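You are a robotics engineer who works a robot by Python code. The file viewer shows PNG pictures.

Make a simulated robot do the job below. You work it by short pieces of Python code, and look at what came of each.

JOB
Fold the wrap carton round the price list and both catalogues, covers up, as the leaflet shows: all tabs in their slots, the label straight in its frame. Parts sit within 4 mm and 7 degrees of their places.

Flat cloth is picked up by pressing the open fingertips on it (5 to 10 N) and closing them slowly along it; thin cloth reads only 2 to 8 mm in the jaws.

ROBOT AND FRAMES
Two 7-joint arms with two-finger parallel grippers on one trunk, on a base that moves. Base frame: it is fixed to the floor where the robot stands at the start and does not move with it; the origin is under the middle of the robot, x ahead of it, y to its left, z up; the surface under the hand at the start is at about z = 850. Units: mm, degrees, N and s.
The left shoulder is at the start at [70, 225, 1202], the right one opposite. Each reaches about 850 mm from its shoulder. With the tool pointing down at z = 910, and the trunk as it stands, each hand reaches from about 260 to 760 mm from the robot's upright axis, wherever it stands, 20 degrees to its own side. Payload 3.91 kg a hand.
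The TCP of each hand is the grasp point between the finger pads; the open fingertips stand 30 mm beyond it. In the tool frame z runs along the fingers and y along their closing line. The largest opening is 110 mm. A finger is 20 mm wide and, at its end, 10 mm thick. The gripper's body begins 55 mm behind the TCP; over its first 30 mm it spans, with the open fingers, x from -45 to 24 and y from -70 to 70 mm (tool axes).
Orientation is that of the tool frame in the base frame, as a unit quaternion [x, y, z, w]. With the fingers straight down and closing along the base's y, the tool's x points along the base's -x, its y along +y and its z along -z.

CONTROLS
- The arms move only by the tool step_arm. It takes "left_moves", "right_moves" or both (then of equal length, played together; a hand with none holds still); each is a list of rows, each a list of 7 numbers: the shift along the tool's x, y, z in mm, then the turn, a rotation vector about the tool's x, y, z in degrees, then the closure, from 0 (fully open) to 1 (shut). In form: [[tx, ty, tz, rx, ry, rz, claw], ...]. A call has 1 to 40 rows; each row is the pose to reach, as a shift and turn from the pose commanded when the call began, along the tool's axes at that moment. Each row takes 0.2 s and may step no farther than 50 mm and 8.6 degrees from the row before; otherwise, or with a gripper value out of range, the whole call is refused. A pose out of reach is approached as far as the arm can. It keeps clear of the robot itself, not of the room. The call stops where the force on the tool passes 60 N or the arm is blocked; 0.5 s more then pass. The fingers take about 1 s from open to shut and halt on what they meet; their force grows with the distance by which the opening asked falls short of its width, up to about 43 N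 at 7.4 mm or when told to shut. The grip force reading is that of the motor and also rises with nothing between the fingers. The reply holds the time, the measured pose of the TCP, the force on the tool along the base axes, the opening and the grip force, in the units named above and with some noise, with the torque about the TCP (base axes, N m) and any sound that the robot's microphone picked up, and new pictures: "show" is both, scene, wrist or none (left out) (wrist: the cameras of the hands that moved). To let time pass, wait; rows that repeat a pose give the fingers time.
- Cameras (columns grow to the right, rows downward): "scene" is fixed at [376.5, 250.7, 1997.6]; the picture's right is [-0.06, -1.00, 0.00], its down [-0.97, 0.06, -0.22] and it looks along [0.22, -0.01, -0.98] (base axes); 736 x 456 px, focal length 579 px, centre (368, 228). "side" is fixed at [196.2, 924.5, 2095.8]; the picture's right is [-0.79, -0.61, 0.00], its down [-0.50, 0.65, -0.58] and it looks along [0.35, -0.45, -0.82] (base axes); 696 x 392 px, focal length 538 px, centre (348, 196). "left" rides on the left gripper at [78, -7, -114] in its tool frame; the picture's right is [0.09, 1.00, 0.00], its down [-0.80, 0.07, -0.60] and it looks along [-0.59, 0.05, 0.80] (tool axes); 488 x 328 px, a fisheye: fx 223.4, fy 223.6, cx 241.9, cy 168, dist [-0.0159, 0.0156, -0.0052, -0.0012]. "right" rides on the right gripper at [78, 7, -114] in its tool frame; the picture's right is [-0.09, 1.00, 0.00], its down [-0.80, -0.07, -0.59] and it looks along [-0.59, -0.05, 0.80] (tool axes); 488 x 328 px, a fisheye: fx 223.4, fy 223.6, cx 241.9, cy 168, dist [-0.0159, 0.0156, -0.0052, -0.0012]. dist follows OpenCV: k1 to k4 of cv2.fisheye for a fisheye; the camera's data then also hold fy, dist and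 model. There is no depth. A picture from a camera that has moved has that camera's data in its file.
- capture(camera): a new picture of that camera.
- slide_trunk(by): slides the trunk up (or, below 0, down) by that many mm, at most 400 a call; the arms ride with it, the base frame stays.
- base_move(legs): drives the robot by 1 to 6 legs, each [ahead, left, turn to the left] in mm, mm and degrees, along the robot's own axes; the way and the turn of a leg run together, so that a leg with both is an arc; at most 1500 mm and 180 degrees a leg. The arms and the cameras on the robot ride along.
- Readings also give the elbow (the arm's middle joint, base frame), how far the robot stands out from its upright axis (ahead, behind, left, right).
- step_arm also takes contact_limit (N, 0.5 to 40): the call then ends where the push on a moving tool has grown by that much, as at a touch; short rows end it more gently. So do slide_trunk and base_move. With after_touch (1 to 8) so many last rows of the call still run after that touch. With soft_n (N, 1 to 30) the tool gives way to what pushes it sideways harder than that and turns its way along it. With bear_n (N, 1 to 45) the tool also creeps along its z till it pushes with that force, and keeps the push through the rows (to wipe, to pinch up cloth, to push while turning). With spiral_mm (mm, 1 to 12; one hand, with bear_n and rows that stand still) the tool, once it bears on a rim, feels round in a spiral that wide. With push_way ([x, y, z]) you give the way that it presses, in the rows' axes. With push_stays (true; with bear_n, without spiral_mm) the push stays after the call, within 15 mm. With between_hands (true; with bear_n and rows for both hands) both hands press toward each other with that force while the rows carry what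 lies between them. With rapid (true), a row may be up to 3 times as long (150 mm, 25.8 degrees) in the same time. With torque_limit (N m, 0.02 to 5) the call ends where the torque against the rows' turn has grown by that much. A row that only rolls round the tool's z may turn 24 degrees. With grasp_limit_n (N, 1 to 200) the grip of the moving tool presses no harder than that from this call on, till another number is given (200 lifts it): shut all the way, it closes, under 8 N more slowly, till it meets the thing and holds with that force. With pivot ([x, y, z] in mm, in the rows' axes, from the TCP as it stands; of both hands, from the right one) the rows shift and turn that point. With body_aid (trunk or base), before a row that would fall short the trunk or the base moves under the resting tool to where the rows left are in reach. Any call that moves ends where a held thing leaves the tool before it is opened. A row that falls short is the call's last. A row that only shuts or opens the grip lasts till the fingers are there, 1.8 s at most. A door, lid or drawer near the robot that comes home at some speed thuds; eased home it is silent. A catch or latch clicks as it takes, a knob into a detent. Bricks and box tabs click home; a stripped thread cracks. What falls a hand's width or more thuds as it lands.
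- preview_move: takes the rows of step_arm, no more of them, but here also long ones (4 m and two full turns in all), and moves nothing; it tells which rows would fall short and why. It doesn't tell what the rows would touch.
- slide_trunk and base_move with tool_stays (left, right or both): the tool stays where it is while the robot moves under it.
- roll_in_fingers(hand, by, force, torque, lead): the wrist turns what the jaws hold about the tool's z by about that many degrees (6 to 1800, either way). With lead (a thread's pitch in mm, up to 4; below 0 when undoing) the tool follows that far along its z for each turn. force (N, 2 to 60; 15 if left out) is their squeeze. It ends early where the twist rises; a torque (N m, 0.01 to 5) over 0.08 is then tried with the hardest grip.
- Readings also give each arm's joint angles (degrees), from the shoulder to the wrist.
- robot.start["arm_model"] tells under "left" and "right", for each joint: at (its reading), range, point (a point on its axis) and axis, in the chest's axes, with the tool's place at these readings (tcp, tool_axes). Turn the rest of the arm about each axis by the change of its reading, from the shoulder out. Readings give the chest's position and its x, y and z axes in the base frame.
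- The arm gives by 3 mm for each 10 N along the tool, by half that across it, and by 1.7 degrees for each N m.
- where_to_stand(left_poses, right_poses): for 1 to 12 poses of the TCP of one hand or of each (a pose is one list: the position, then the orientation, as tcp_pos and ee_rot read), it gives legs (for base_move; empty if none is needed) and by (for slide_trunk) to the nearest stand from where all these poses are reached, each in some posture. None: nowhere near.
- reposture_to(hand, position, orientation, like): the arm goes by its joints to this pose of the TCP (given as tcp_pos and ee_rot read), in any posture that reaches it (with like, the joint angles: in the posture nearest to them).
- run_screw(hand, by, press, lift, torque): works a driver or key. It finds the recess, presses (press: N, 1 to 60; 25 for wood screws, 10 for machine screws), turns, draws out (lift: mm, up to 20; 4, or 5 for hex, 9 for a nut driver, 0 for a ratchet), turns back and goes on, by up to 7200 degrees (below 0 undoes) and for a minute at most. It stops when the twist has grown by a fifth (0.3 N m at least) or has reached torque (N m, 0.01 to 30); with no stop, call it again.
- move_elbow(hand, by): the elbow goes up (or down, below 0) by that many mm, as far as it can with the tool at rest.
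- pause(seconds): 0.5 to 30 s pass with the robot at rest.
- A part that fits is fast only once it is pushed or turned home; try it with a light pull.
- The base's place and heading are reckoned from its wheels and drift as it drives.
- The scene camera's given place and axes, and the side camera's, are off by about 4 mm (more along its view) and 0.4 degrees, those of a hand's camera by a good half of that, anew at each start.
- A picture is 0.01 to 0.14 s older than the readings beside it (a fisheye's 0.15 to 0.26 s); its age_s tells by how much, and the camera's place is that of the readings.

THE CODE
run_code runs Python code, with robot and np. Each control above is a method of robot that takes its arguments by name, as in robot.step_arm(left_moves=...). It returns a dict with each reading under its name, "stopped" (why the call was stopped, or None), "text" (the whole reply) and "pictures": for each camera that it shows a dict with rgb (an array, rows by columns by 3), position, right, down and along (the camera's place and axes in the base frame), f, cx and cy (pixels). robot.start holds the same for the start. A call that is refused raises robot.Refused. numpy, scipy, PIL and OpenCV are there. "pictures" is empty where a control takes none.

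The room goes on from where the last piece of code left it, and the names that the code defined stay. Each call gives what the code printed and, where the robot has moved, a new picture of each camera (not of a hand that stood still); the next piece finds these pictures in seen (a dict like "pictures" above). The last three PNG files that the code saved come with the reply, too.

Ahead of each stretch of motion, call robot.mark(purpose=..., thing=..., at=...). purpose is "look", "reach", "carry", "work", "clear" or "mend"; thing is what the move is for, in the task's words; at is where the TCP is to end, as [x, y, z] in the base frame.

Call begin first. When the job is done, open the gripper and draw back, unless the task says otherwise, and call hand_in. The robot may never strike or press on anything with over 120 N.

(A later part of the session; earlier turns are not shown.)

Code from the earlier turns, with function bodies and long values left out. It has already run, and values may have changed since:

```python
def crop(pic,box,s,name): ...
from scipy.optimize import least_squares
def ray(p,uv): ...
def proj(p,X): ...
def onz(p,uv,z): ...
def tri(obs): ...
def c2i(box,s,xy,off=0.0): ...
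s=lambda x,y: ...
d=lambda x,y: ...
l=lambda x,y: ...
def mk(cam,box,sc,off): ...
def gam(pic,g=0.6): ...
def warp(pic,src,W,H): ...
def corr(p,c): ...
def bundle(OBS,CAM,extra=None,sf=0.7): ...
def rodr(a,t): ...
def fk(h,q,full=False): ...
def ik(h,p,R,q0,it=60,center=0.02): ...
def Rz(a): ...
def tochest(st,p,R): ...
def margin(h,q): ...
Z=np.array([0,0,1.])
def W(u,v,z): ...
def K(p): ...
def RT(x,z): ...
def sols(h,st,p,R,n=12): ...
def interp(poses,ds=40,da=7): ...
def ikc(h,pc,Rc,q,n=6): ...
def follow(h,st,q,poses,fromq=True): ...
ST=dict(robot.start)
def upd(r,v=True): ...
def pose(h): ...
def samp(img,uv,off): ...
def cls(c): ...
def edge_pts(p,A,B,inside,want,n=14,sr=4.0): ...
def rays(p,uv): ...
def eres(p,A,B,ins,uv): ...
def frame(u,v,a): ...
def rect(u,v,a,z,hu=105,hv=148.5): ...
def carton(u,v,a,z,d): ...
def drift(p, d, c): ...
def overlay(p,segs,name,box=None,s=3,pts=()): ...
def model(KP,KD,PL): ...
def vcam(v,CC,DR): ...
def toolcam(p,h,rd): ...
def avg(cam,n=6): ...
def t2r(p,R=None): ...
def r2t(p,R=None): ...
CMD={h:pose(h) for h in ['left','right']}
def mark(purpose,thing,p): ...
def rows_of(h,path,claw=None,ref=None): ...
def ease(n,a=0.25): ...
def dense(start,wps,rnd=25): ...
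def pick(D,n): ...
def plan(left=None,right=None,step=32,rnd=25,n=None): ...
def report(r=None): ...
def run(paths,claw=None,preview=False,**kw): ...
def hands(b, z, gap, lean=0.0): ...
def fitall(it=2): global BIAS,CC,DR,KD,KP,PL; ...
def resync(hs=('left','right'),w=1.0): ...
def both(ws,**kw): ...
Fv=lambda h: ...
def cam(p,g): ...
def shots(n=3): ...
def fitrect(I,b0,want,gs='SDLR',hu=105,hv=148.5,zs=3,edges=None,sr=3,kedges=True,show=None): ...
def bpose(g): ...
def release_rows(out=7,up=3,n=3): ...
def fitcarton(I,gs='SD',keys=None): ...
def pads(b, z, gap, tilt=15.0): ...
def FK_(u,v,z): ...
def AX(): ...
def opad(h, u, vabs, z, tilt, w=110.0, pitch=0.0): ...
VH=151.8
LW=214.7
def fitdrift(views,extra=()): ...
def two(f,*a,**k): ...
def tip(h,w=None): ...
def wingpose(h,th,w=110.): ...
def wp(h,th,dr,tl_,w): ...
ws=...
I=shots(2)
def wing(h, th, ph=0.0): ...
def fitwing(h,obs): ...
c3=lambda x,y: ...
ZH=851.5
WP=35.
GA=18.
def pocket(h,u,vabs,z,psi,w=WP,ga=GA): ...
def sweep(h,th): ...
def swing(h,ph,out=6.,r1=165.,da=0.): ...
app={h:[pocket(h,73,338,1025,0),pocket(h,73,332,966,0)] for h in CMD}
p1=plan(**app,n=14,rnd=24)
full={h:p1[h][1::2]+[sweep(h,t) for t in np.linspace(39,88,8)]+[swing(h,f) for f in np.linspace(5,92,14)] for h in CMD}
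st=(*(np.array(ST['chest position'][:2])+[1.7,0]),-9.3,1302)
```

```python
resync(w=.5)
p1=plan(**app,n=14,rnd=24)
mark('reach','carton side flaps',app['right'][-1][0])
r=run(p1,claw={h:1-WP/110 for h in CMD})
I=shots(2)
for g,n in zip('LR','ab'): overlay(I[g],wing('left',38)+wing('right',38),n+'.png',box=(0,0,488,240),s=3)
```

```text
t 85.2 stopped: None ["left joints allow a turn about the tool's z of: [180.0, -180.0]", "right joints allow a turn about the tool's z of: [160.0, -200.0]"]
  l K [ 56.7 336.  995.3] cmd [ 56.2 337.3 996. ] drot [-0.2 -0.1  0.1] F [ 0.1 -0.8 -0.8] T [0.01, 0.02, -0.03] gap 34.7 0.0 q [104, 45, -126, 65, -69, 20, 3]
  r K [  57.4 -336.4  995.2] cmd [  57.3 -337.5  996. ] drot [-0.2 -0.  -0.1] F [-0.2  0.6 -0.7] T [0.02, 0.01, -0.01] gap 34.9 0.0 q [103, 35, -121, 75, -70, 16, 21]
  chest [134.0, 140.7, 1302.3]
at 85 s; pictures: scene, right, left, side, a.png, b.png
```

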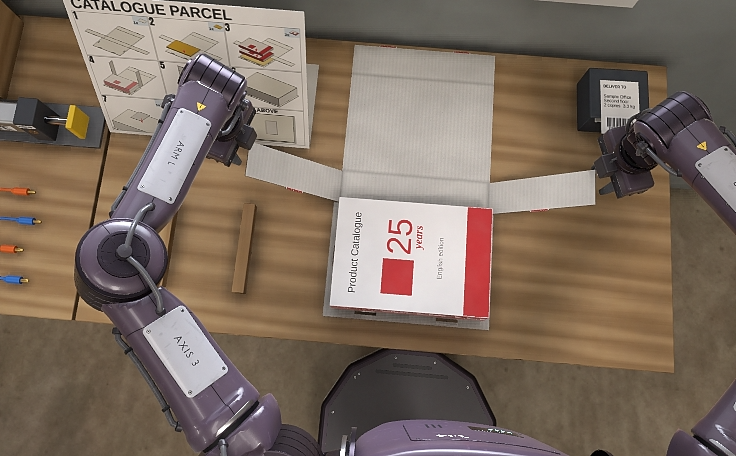

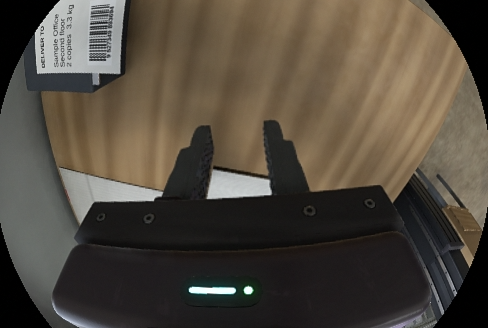

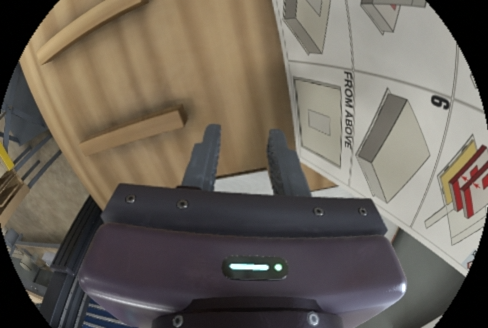

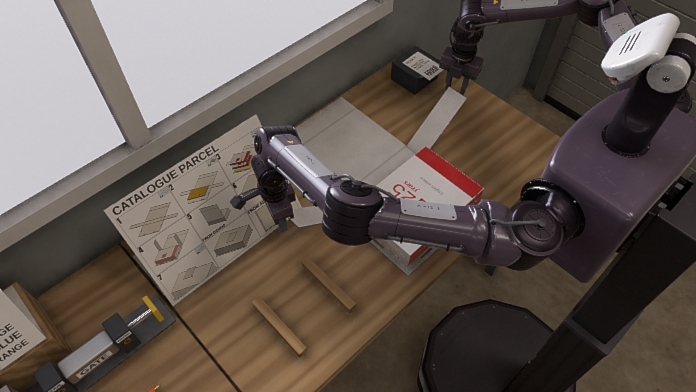

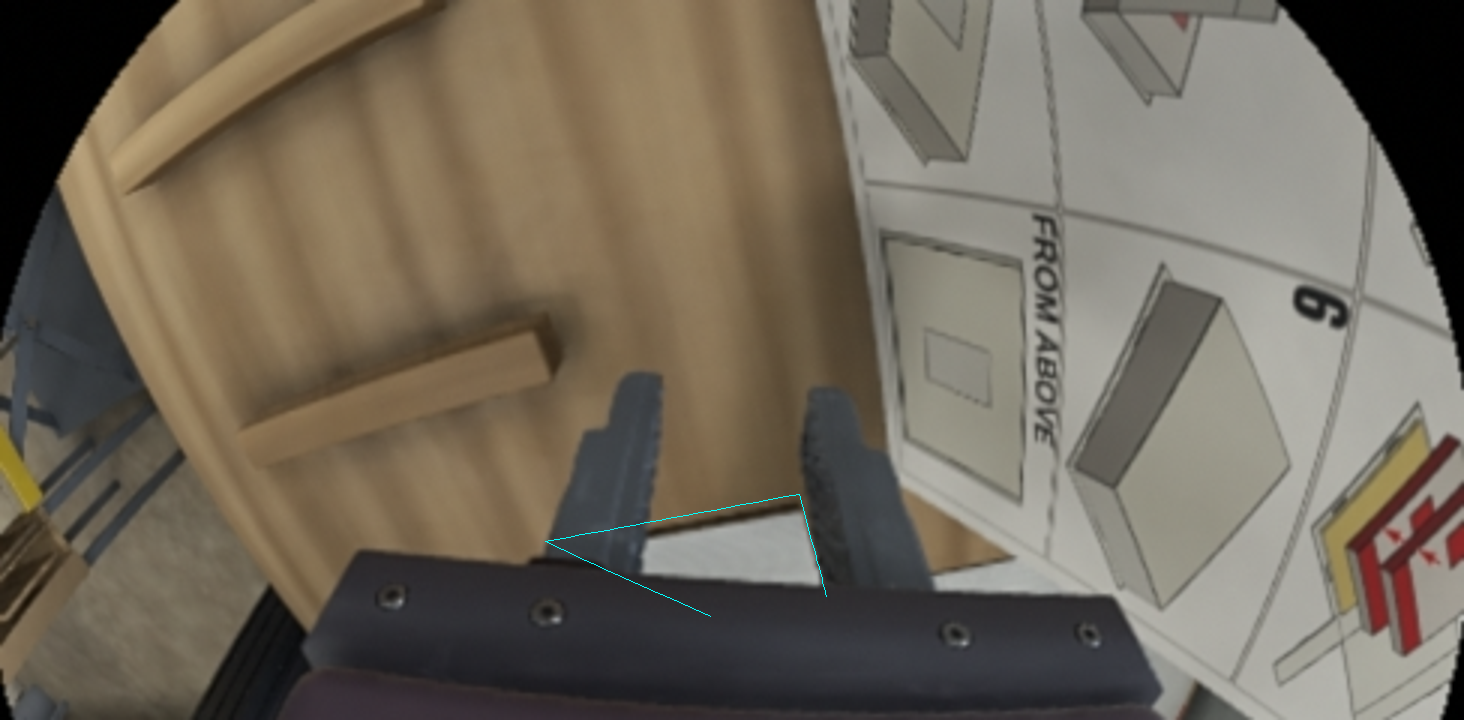

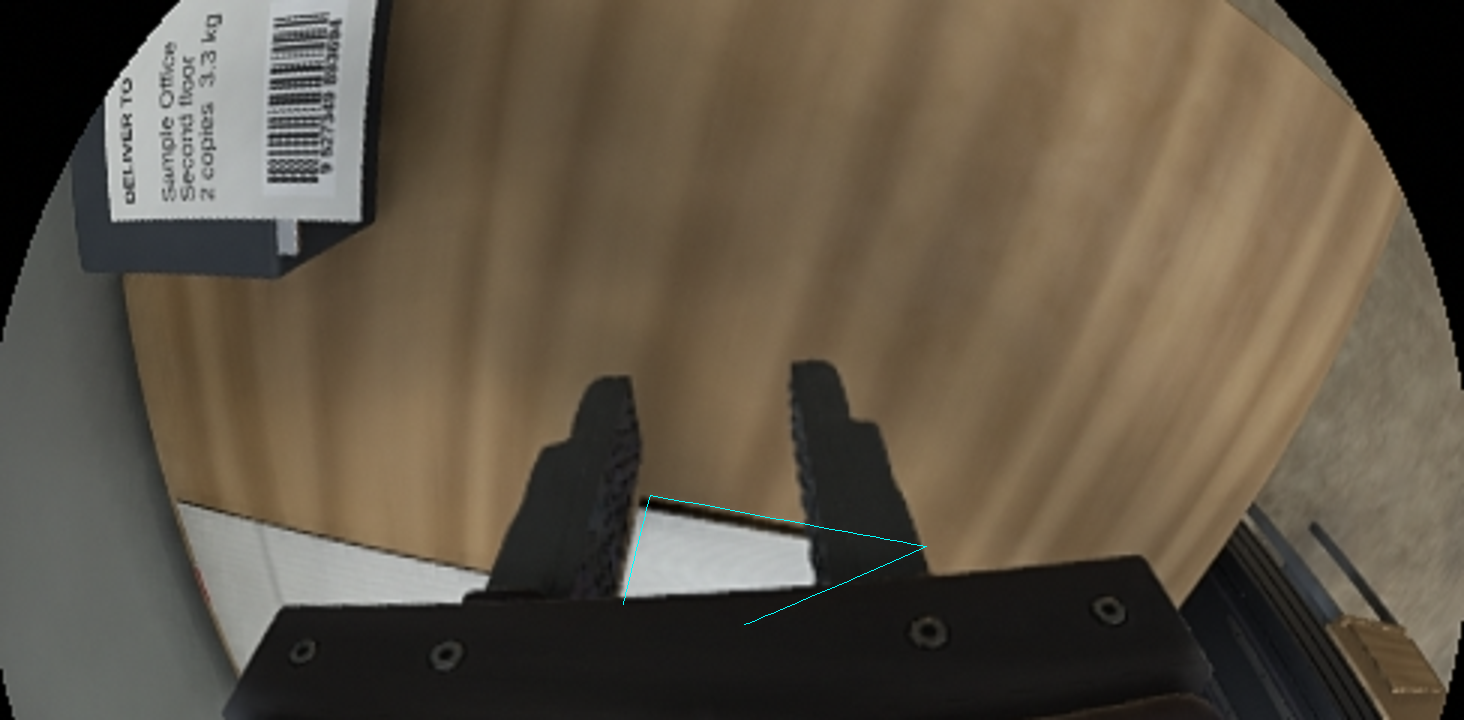

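```python
RLAB=I['R']
def sweep(h,th):
    t=np.radians(th); d=np.interp(th,[38,66,88.4],[22,23,50])
    return pocket(h,np.interp(th,[70,88],[77,73]),VH+LW*np.cos(t),ZH+LW*np.sin(t)-d,0)
ths=39+49.4*ease(11)
mark('work','carton side flaps',sweep('right',88.4)[0])
r=run({h:[pocket(h,76,327,965.5,0)]+[sweep(h,t) for t in ths] for h in CMD})
I=shots(2)
for g,n in zip('LR','ab'): overlay(I[g],wing('left',88.4)+wing('right',88.4),n+'.png',box=(0,0,488,240),s=3)
overlay(I['D'],wing('left',88.4)+wing('right',88.4),'c.png',box=(280,50,500,280),s=4.5)
```

```text
t 87.9 stopped: None ["left joints allow a turn about the tool's z of: [210.0, -150.0]", "right joints allow a turn about the tool's z of: [140.0, -230.0]"]
  l K [  55.6  162.  1046.7] cmd [  56.5  163.1 1046.1] drot [-0.2 -0.1  0.1] F [1.2 0.1 2. ] T [0.03, 0.07, 0.0] gap 35.0 0.0 q [107, 33, -117, 77, -76, 18, 26]
  r K [  57.2 -162.6 1046.6] cmd [  57.1 -163.3 1046.1] drot [-0.3  0.  -0.1] F [-0.9  0.2  1.9] T [0.03, 0.02, -0.03] gap 35.1 0.3 q [106, 14, -117, 72, -74, 22, 39]
  chest [134.5, 141.6, 1301.5]
at 88 s; pictures: scene, right, left, side, a.png, b.png, c.png
```

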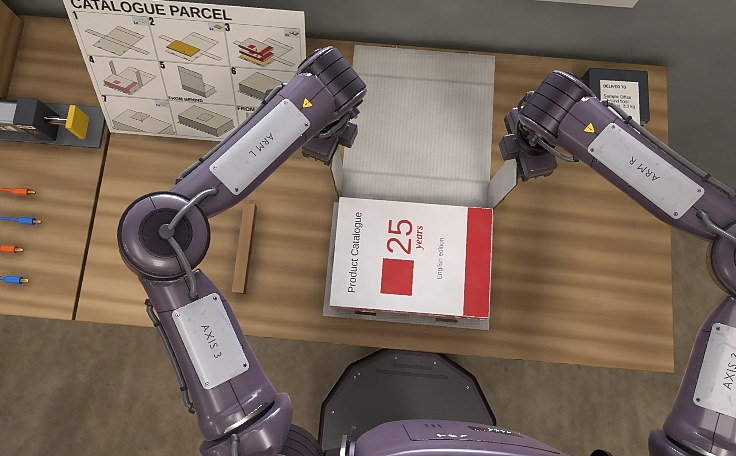

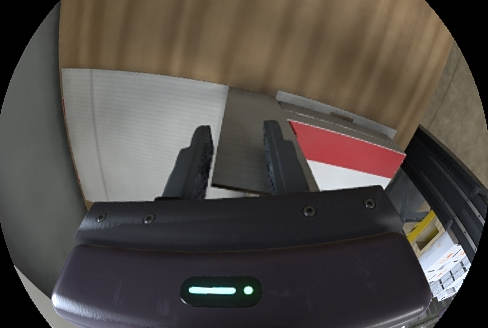

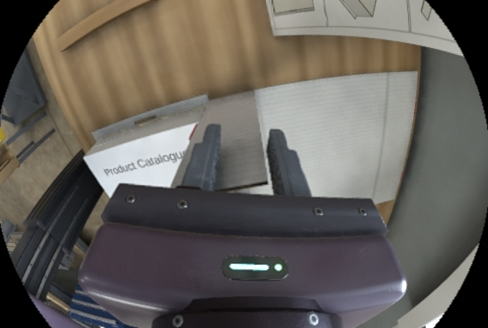

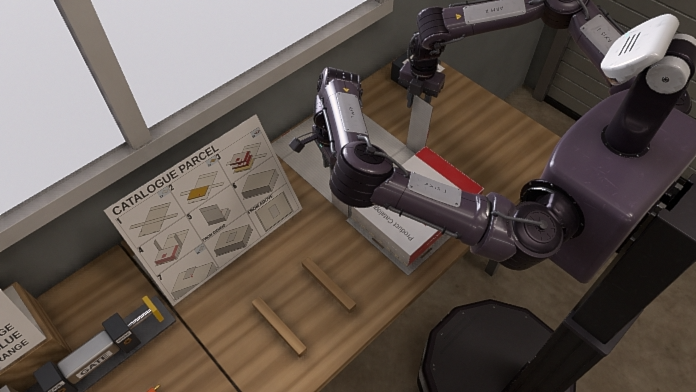

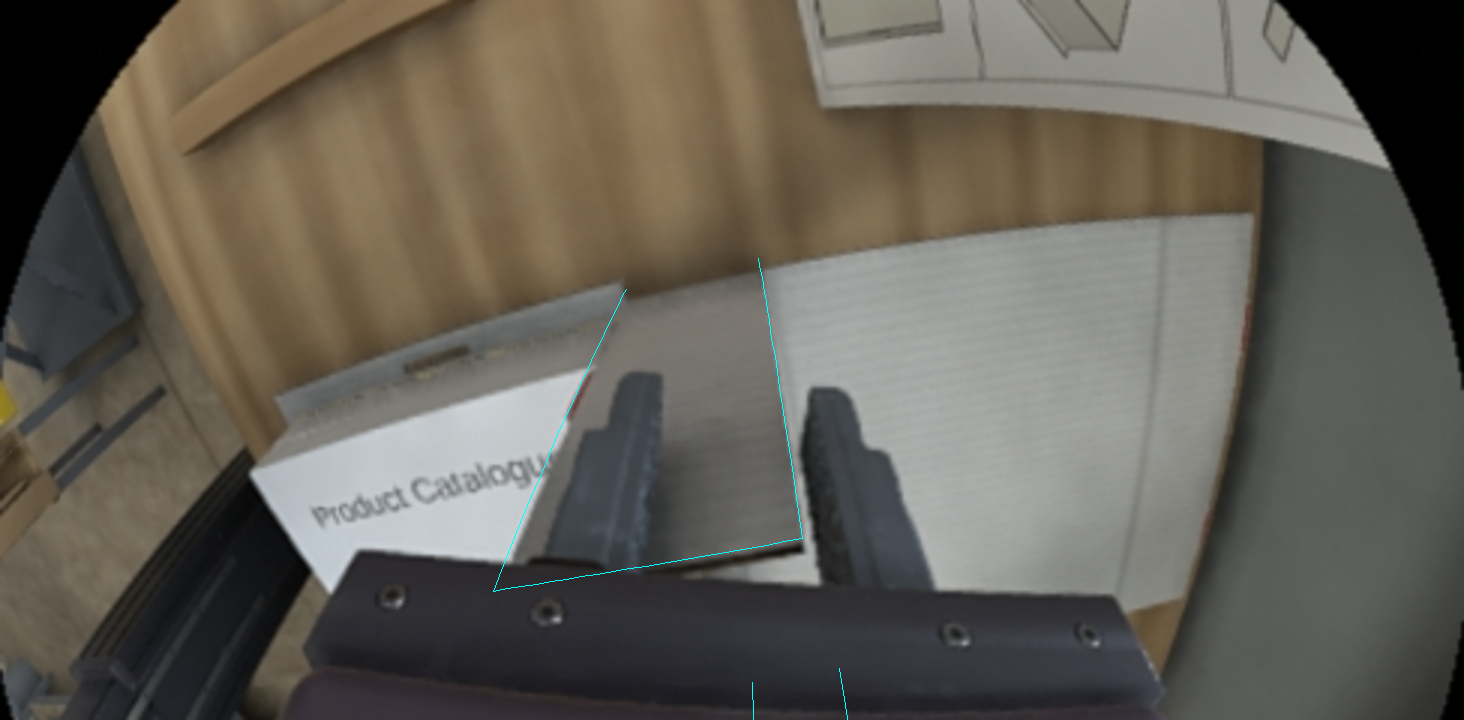

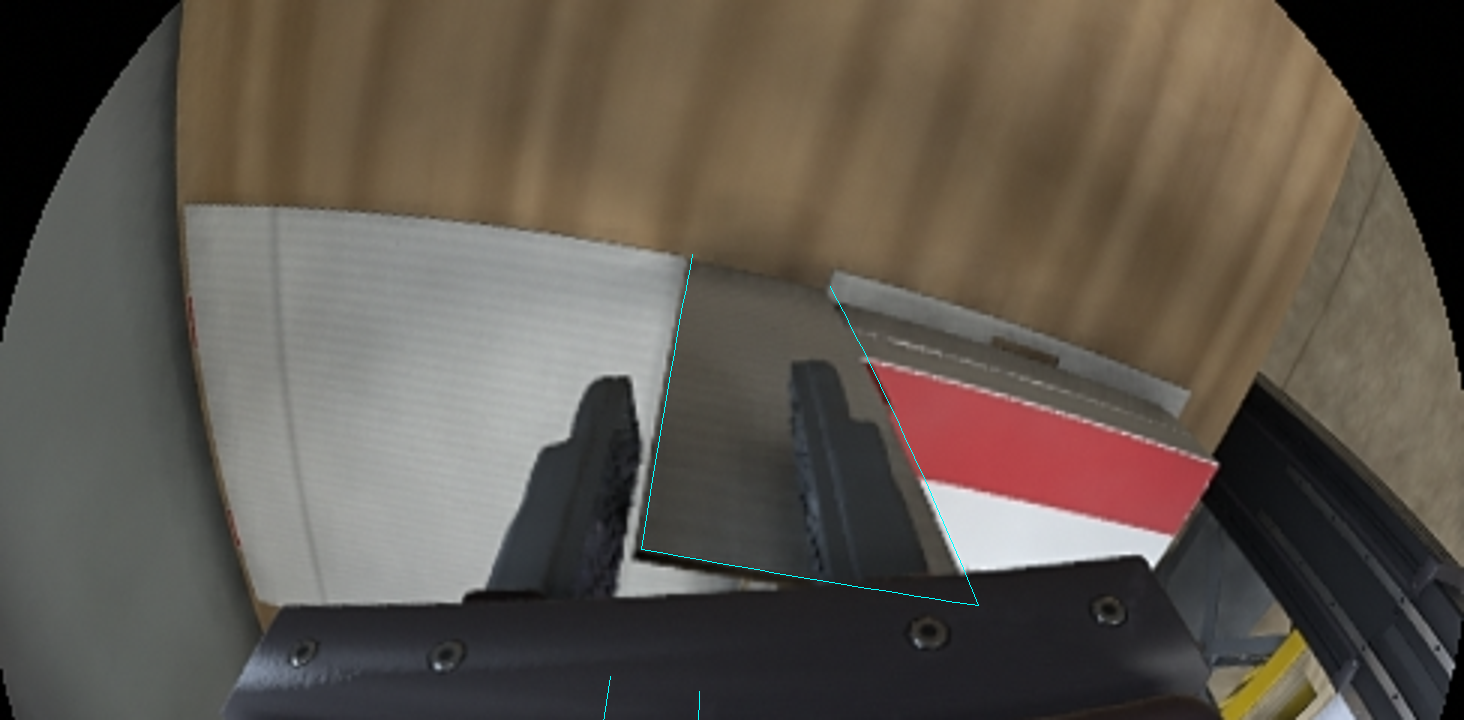

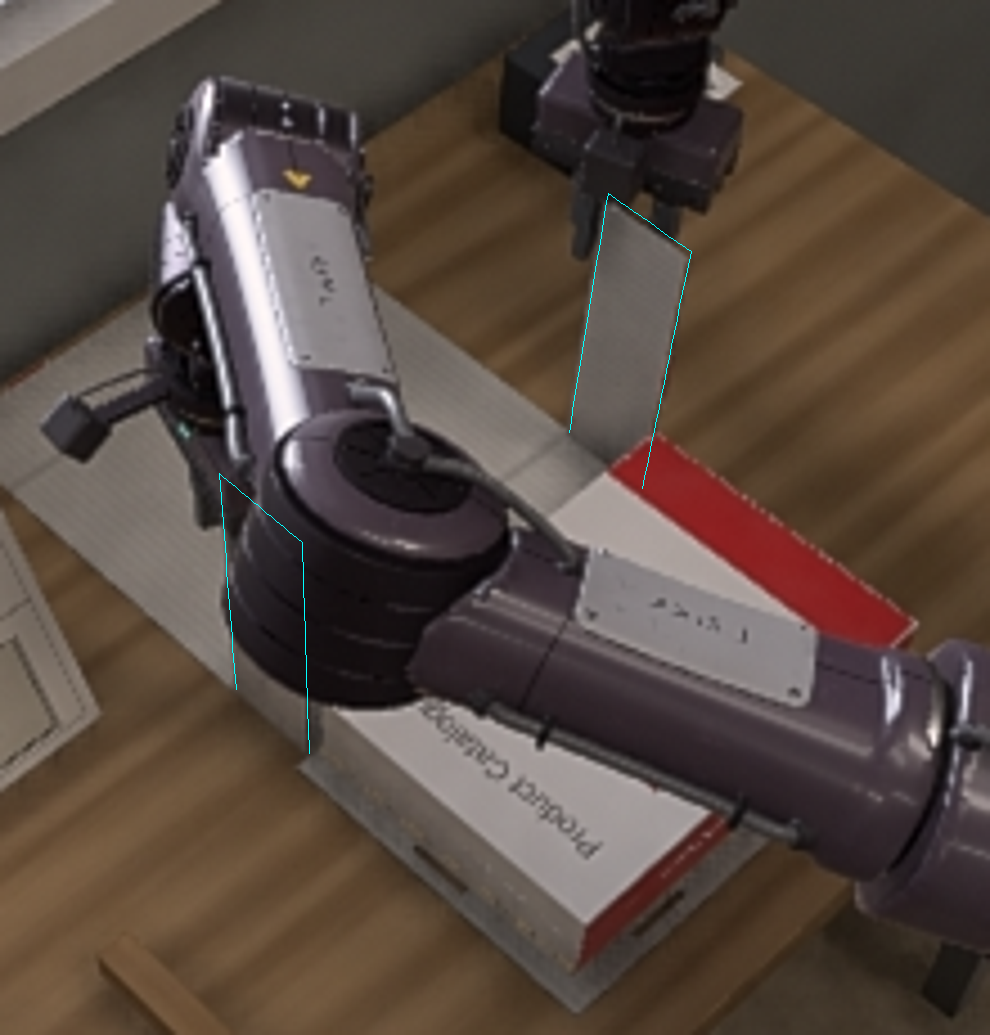

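```python
def swing(h,ph,out=7.,r1=165.,da=0.):
    f=np.radians(ph); a=67.7+da
    return pocket(h,0.3+a*np.cos(f)-r1*np.sin(f),VH+out,ZH+a*np.sin(f)+r1*np.cos(f),22*min(ph,80)/80)
phs=80*ease(16)
mark('work','carton back wall',swing('right',80)[0])
r=run({h:[swing(h,f) for f in phs] for h in CMD})
I=shots(2)
for g,n in zip('LR','ab'): overlay(I[g],wing('left',88,80)+wing('right',88,80),n+'.png',box=(0,0,488,240),s=3)
overlay(I['S'],wing('left',88,80)+wing('right',88,80),'c.png',box=(280,40,560,340),s=3.6)
```

```text
t 91.5 stopped: None ["left joints allow a turn about the tool's z of: [220.0, -130.0]", "right joints allow a turn about the tool's z of: [80.0, -270.0]"]
  l K [-176.9  163.1  967.7] cmd [-176.9  163.7  968.4] drot [-0.1 -0.1 -0.3] F [-1.2 -0.4  2.2] T [-0.07, -0.07, -0.09] gap 35.5 1.6 q [99, 71, -124, 142, -60, -38, 43]
  r K [-177.2 -163.9  967.3] cmd [-176.4 -164.7  968.4] drot [ 0.1 -0.1 -0. ] F [-0.5  0.6 -0.1] T [-0.01, -0.03, 0.0] gap 34.9 0.3 q [101, 24, -121, 134, -70, -32, 89]
  chest [131.1, 141.8, 1302.0]
at 91 s; pictures: scene, right, left, side, a.png, b.png, c.png
```

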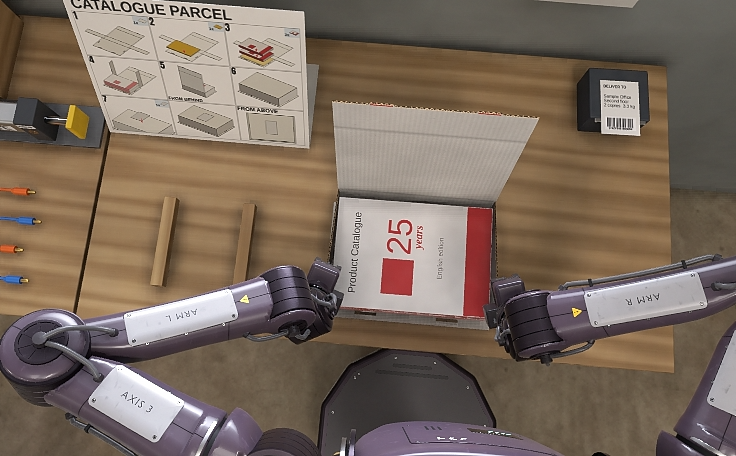

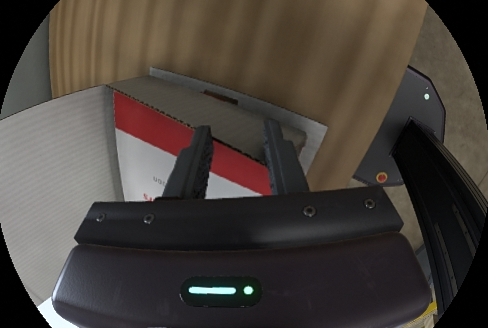

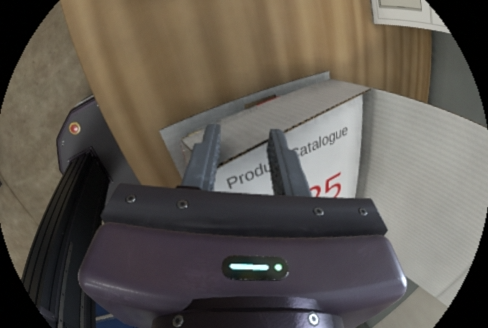

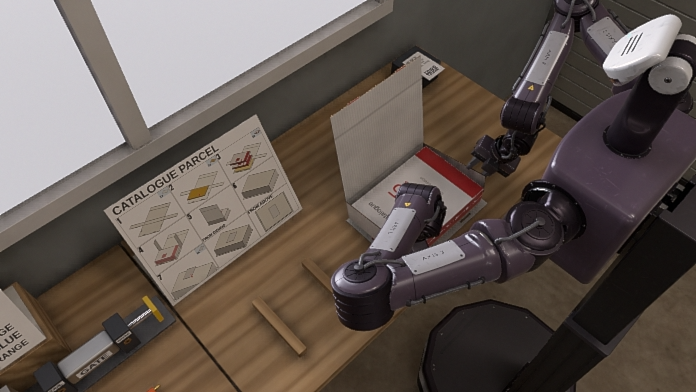

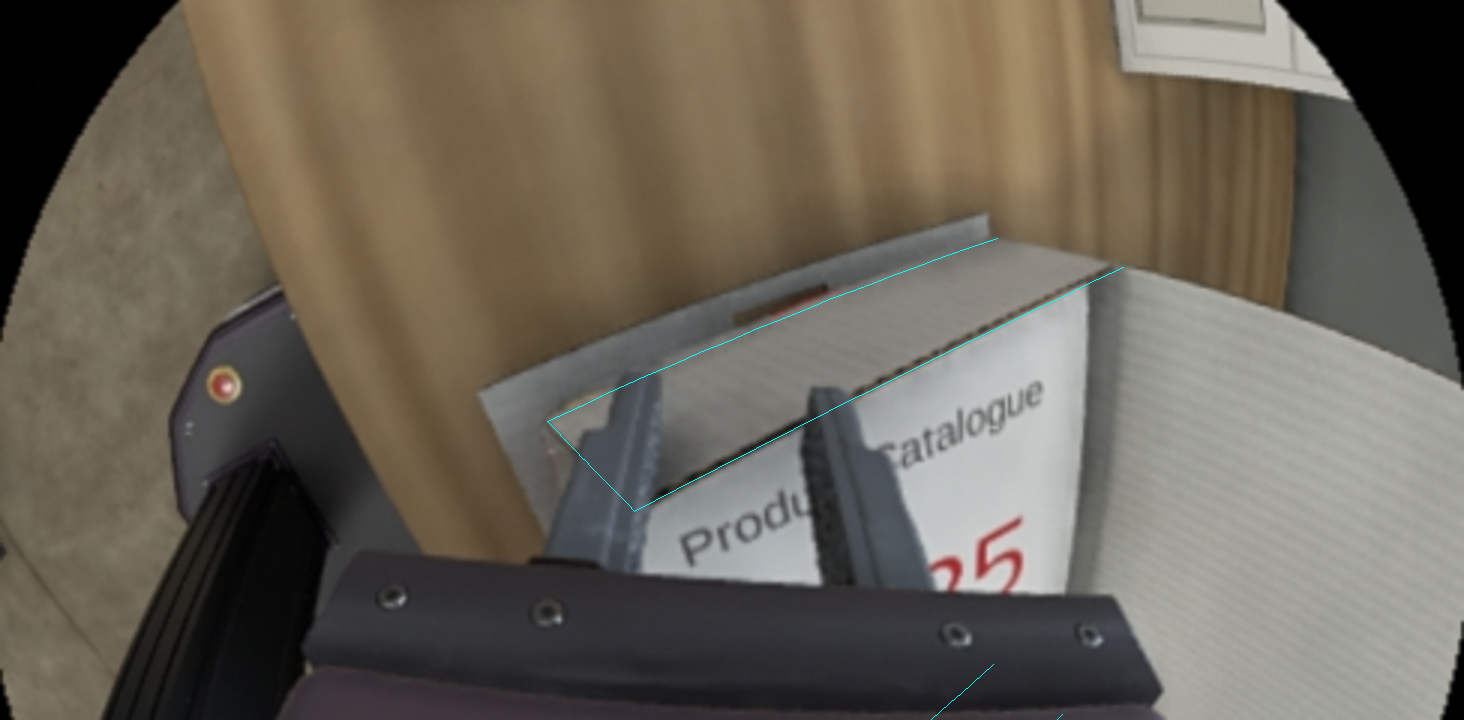

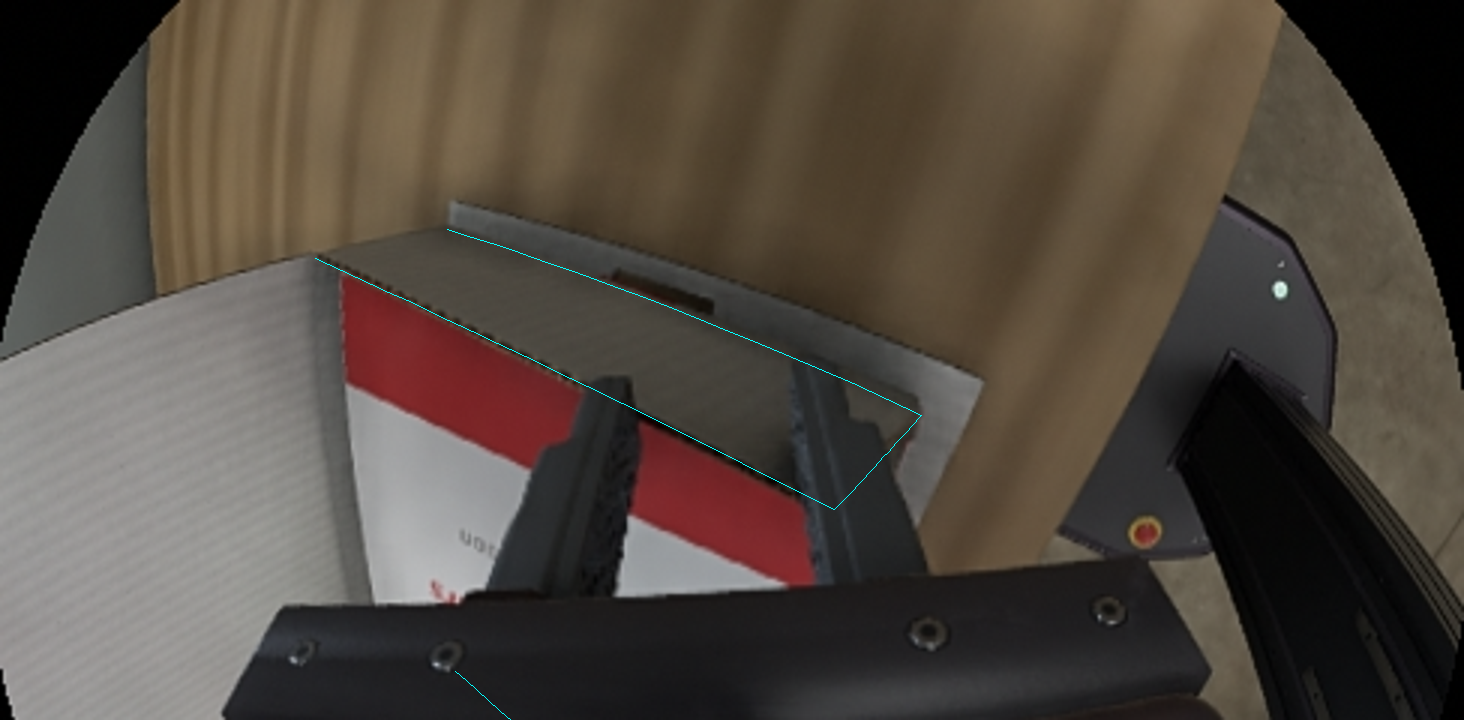

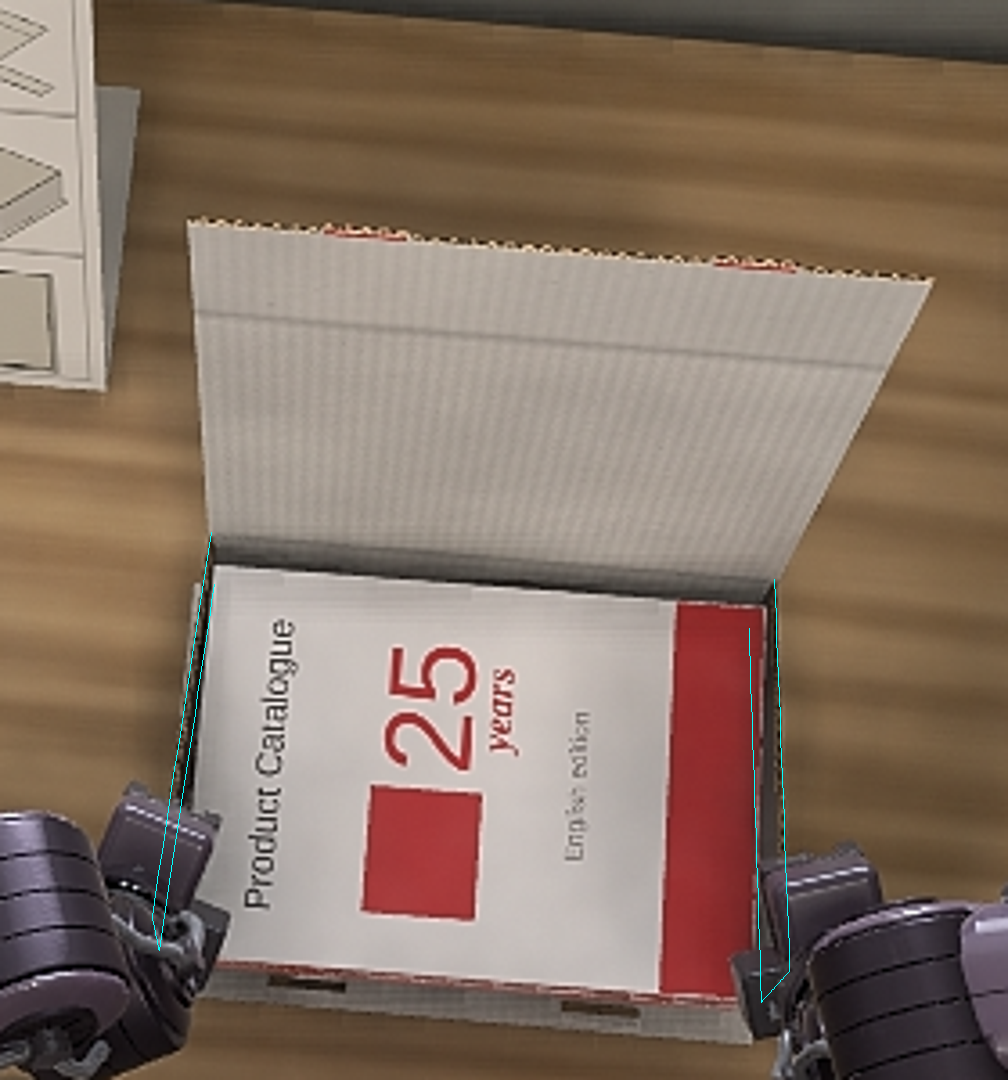

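```python
mark('work','side tabs',swing('right',87,-1)[0])
r=run({h:[swing(h,f,o) for f,o in [(81,4.5),(83,1),(85.5,-1),(87,-1)]] for h in CMD})
I=shots(3)
crop(gam(I['L'],.8),(150,55,380,190),6,'a.png'); crop(gam(I['R'],.6),(100,55,330,190),6,'b.png')
overlay(I['S'],wing('left',90,87)[2:]+wing('right',90,87)[2:],'c.png',box=(300,170,520,340),s=6)
```

```text
t 92.6 stopped: None ["left joints allow a turn about the tool's z of: [220.0, -130.0]", "right joints allow a turn about the tool's z of: [80.0, -280.0]"]
  l K [-187.7  154.6  949. ] cmd [-187.4  155.7  949.3] drot [ 0.  -0.2 -0. ] F [0.5 0.7 2.1] T [-0.03, -0.09, 0.01] gap 35.1 1.2 q [91, 69, -121, 141, -58, -43, 43]
  r K [-187.4 -156.9  949. ] cmd [-186.9 -156.7  949.3] drot [-0.1 -0.1  0. ] F [ 1.5 -3.5 -0.6] T [-0.1, -0.05, -0.01] gap 34.9 1.1 q [98, 20, -122, 133, -70, -35, 92]
  chest [133.1, 141.9, 1302.0]
at 93 s; pictures: scene, right, left, side, a.png, b.png, c.png
```

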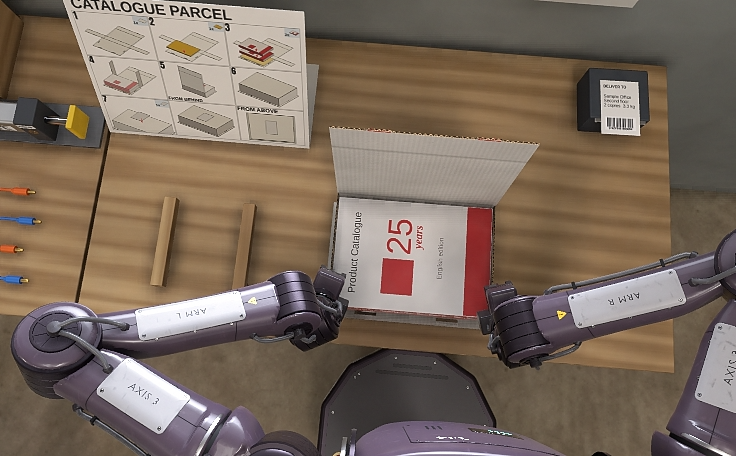

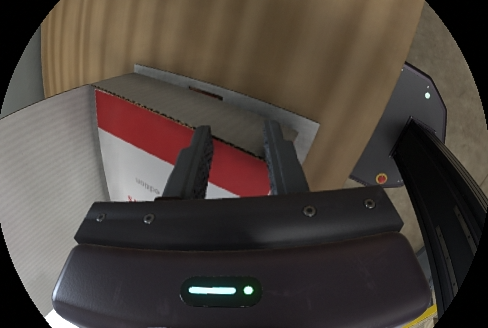

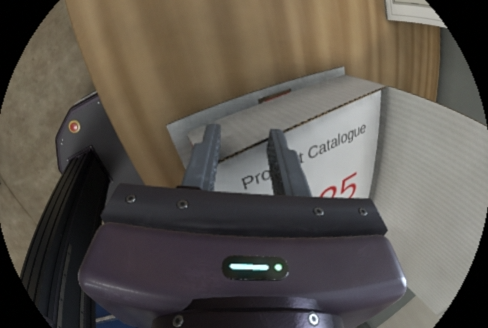

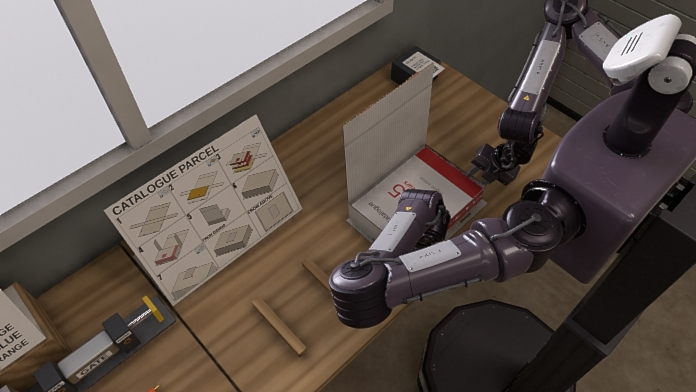

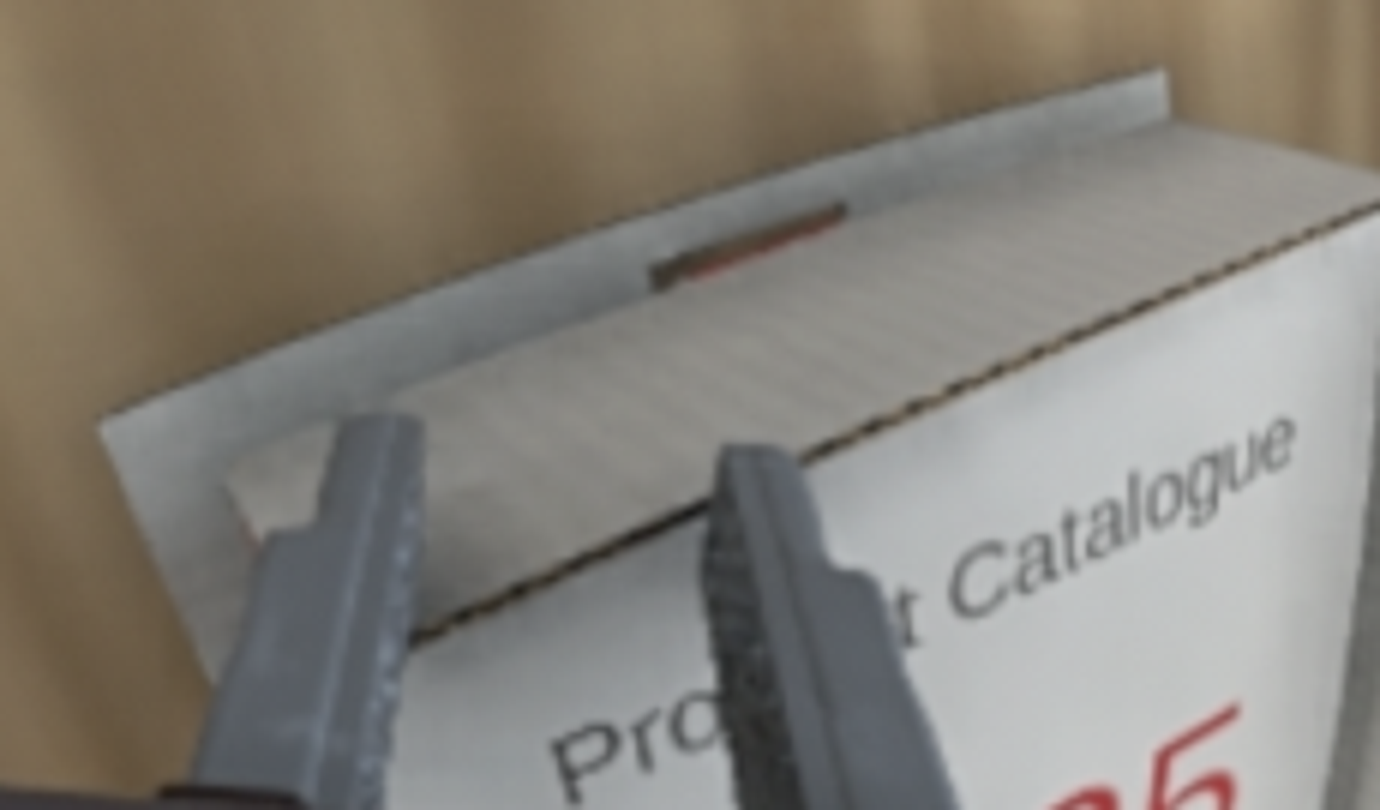

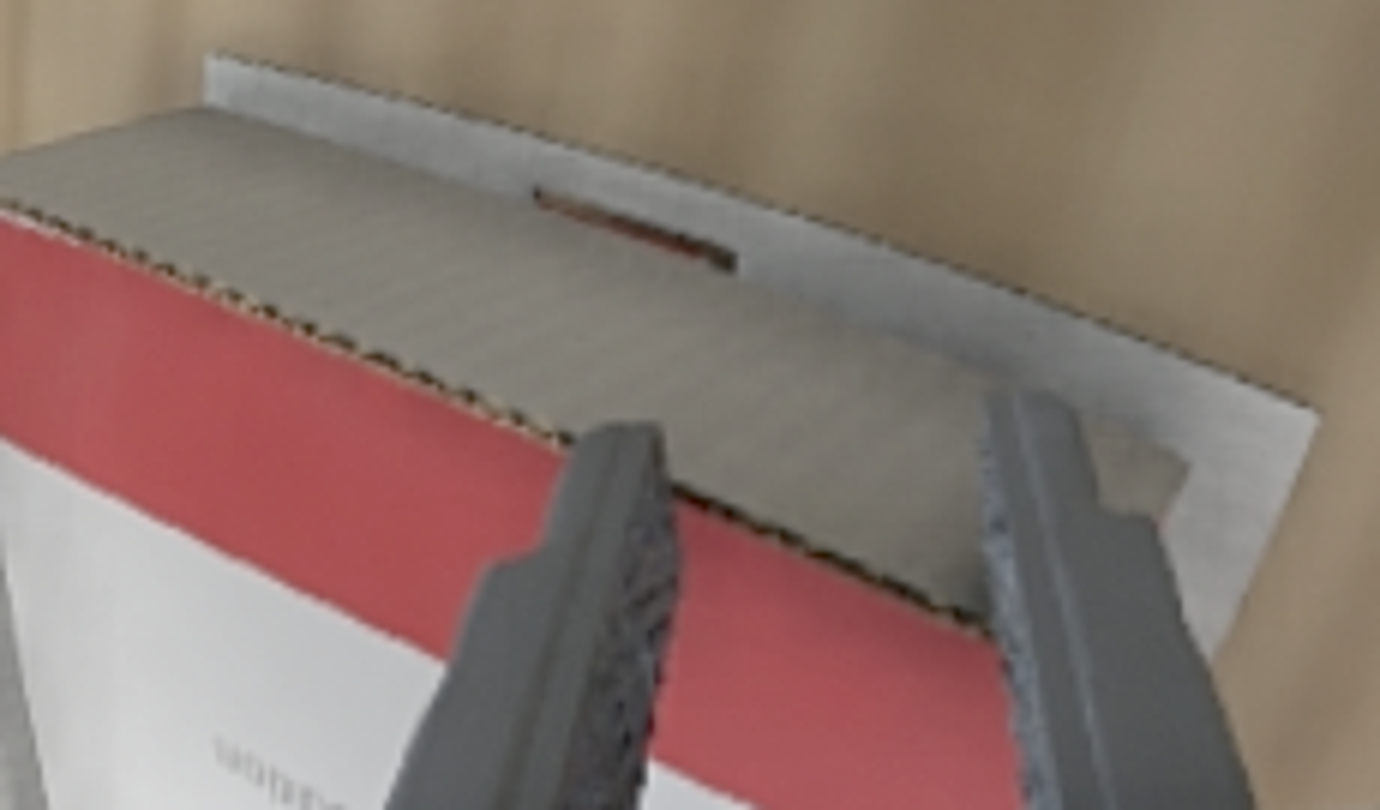

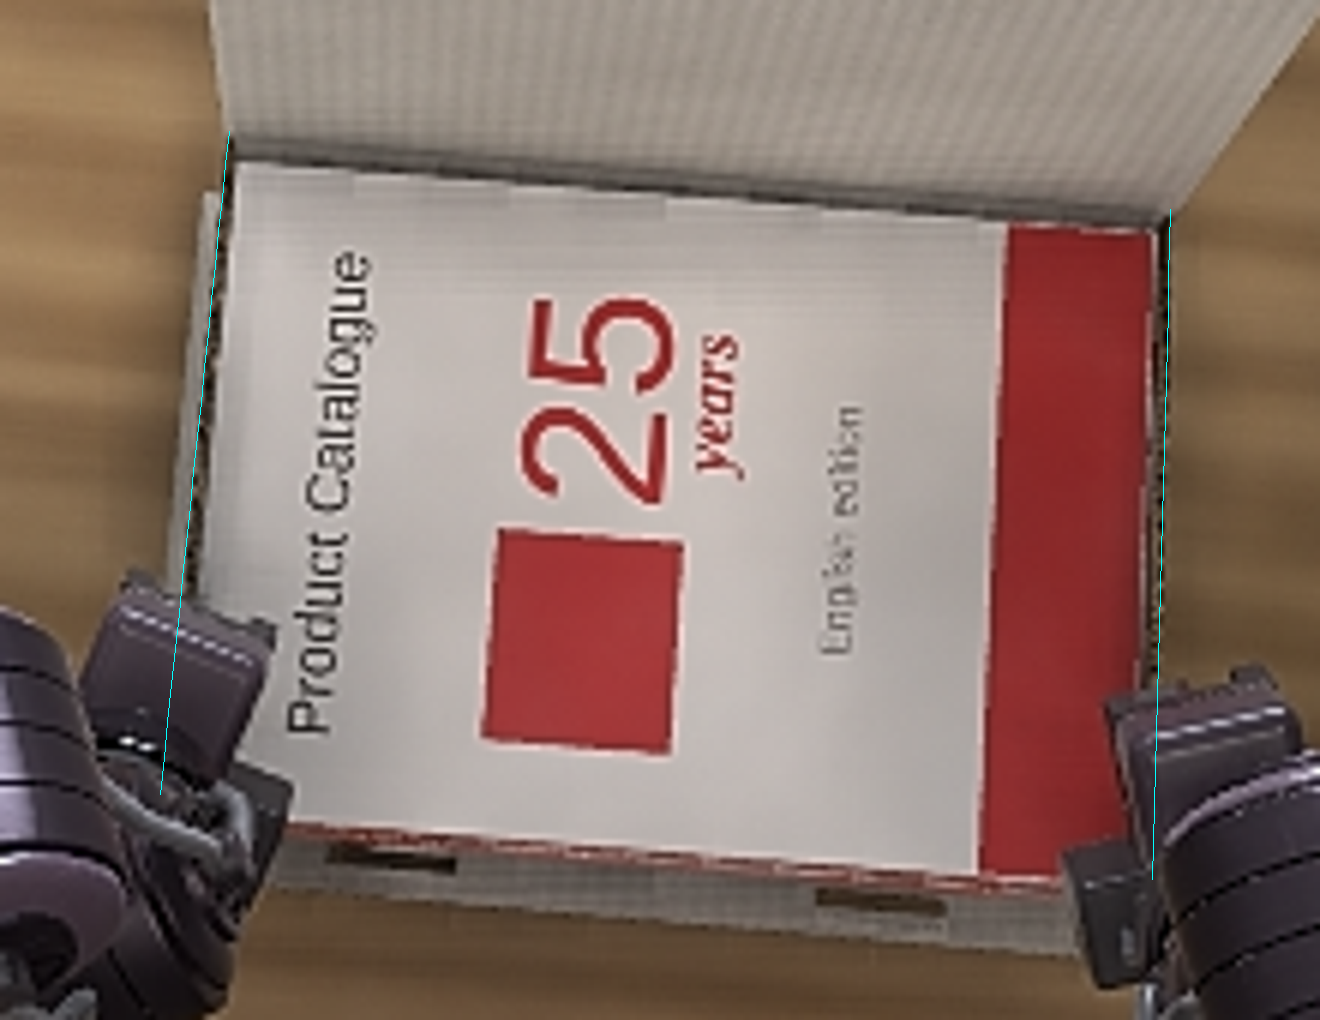

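```python
mark('work','side tabs',swing('right',91,-.5)[0])
r=run({h:[swing(h,f,-.5 if h=='right' else -.6,da=d) for f,d in [(88.2,0),(89.3,0),(90,-1.2),(90,-3.5)]] for h in CMD})
print(r['text'][-600:])
I=shots(3)
crop(gam(I['L'],.8),(150,55,380,190),6,'a.png'); crop(gam(I['R'],.6),(100,55,330,190),6,'b.png')
```

```text
t 93.7 stopped: None ["left joints allow a turn about the tool's z of: [210.0, -130.0]", "right joints allow a turn about the tool's z of: [80.0, -280.0]", 'heard: click, click']
  l K [-190.9  156.   940.8] cmd [-191.2  156.1  937.3] drot [-0.1 -0.7  0.2] F [-1.1  2.7 13. ] T [-0.1, -0.32, 0.04] gap 35.3 2.1 q [89, 70, -123, 140, -54, -45, 39]
  r K [-190.8 -158.2  939.8] cmd [-190.7 -157.2  937.3] drot [-0.1 -0.5 -0.1] F [ 0.6 -5.4  9.4] T [-0.0, -0.19, -0.08] gap 34.9 1.3 q [96, 20, -124, 132, -70, -37, 92]
  chest [129.4, 141.8, 1301.9]
right_wrist_torque: [-0.03, -0.19, -0.08]
right_finger_gap: 34.9
right_grasp_force: 1.3
right_joint angles: [96.2, 19.9, -123.5, 132.0, -69.6, -37.2, 91.8]
right_elbow: [428.7, -223.2, 1322.5]
left joints allow a turn about the tool's z of: [210.0, -130.0]
right joints allow a turn about the tool's z of: [80.0, -280.0]
trunk travel left (down, up): [-797.0, 143.0]
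robot x, y, heading: [126.4, 144.5, -9.3]
stands out: [426.0, 265.0, 572.0, 387.0]
chest position: [129.4, 141.8, 1301.9]
chest axes: [[0.9872, -0.1592, -0.0017], [0.1592, 0.9872, -0.0002], [0.0017, -0.0001, 1.0]]
heard: click, click
at 94 s; pictures: scene, right, left, side, a.png, b.png
```

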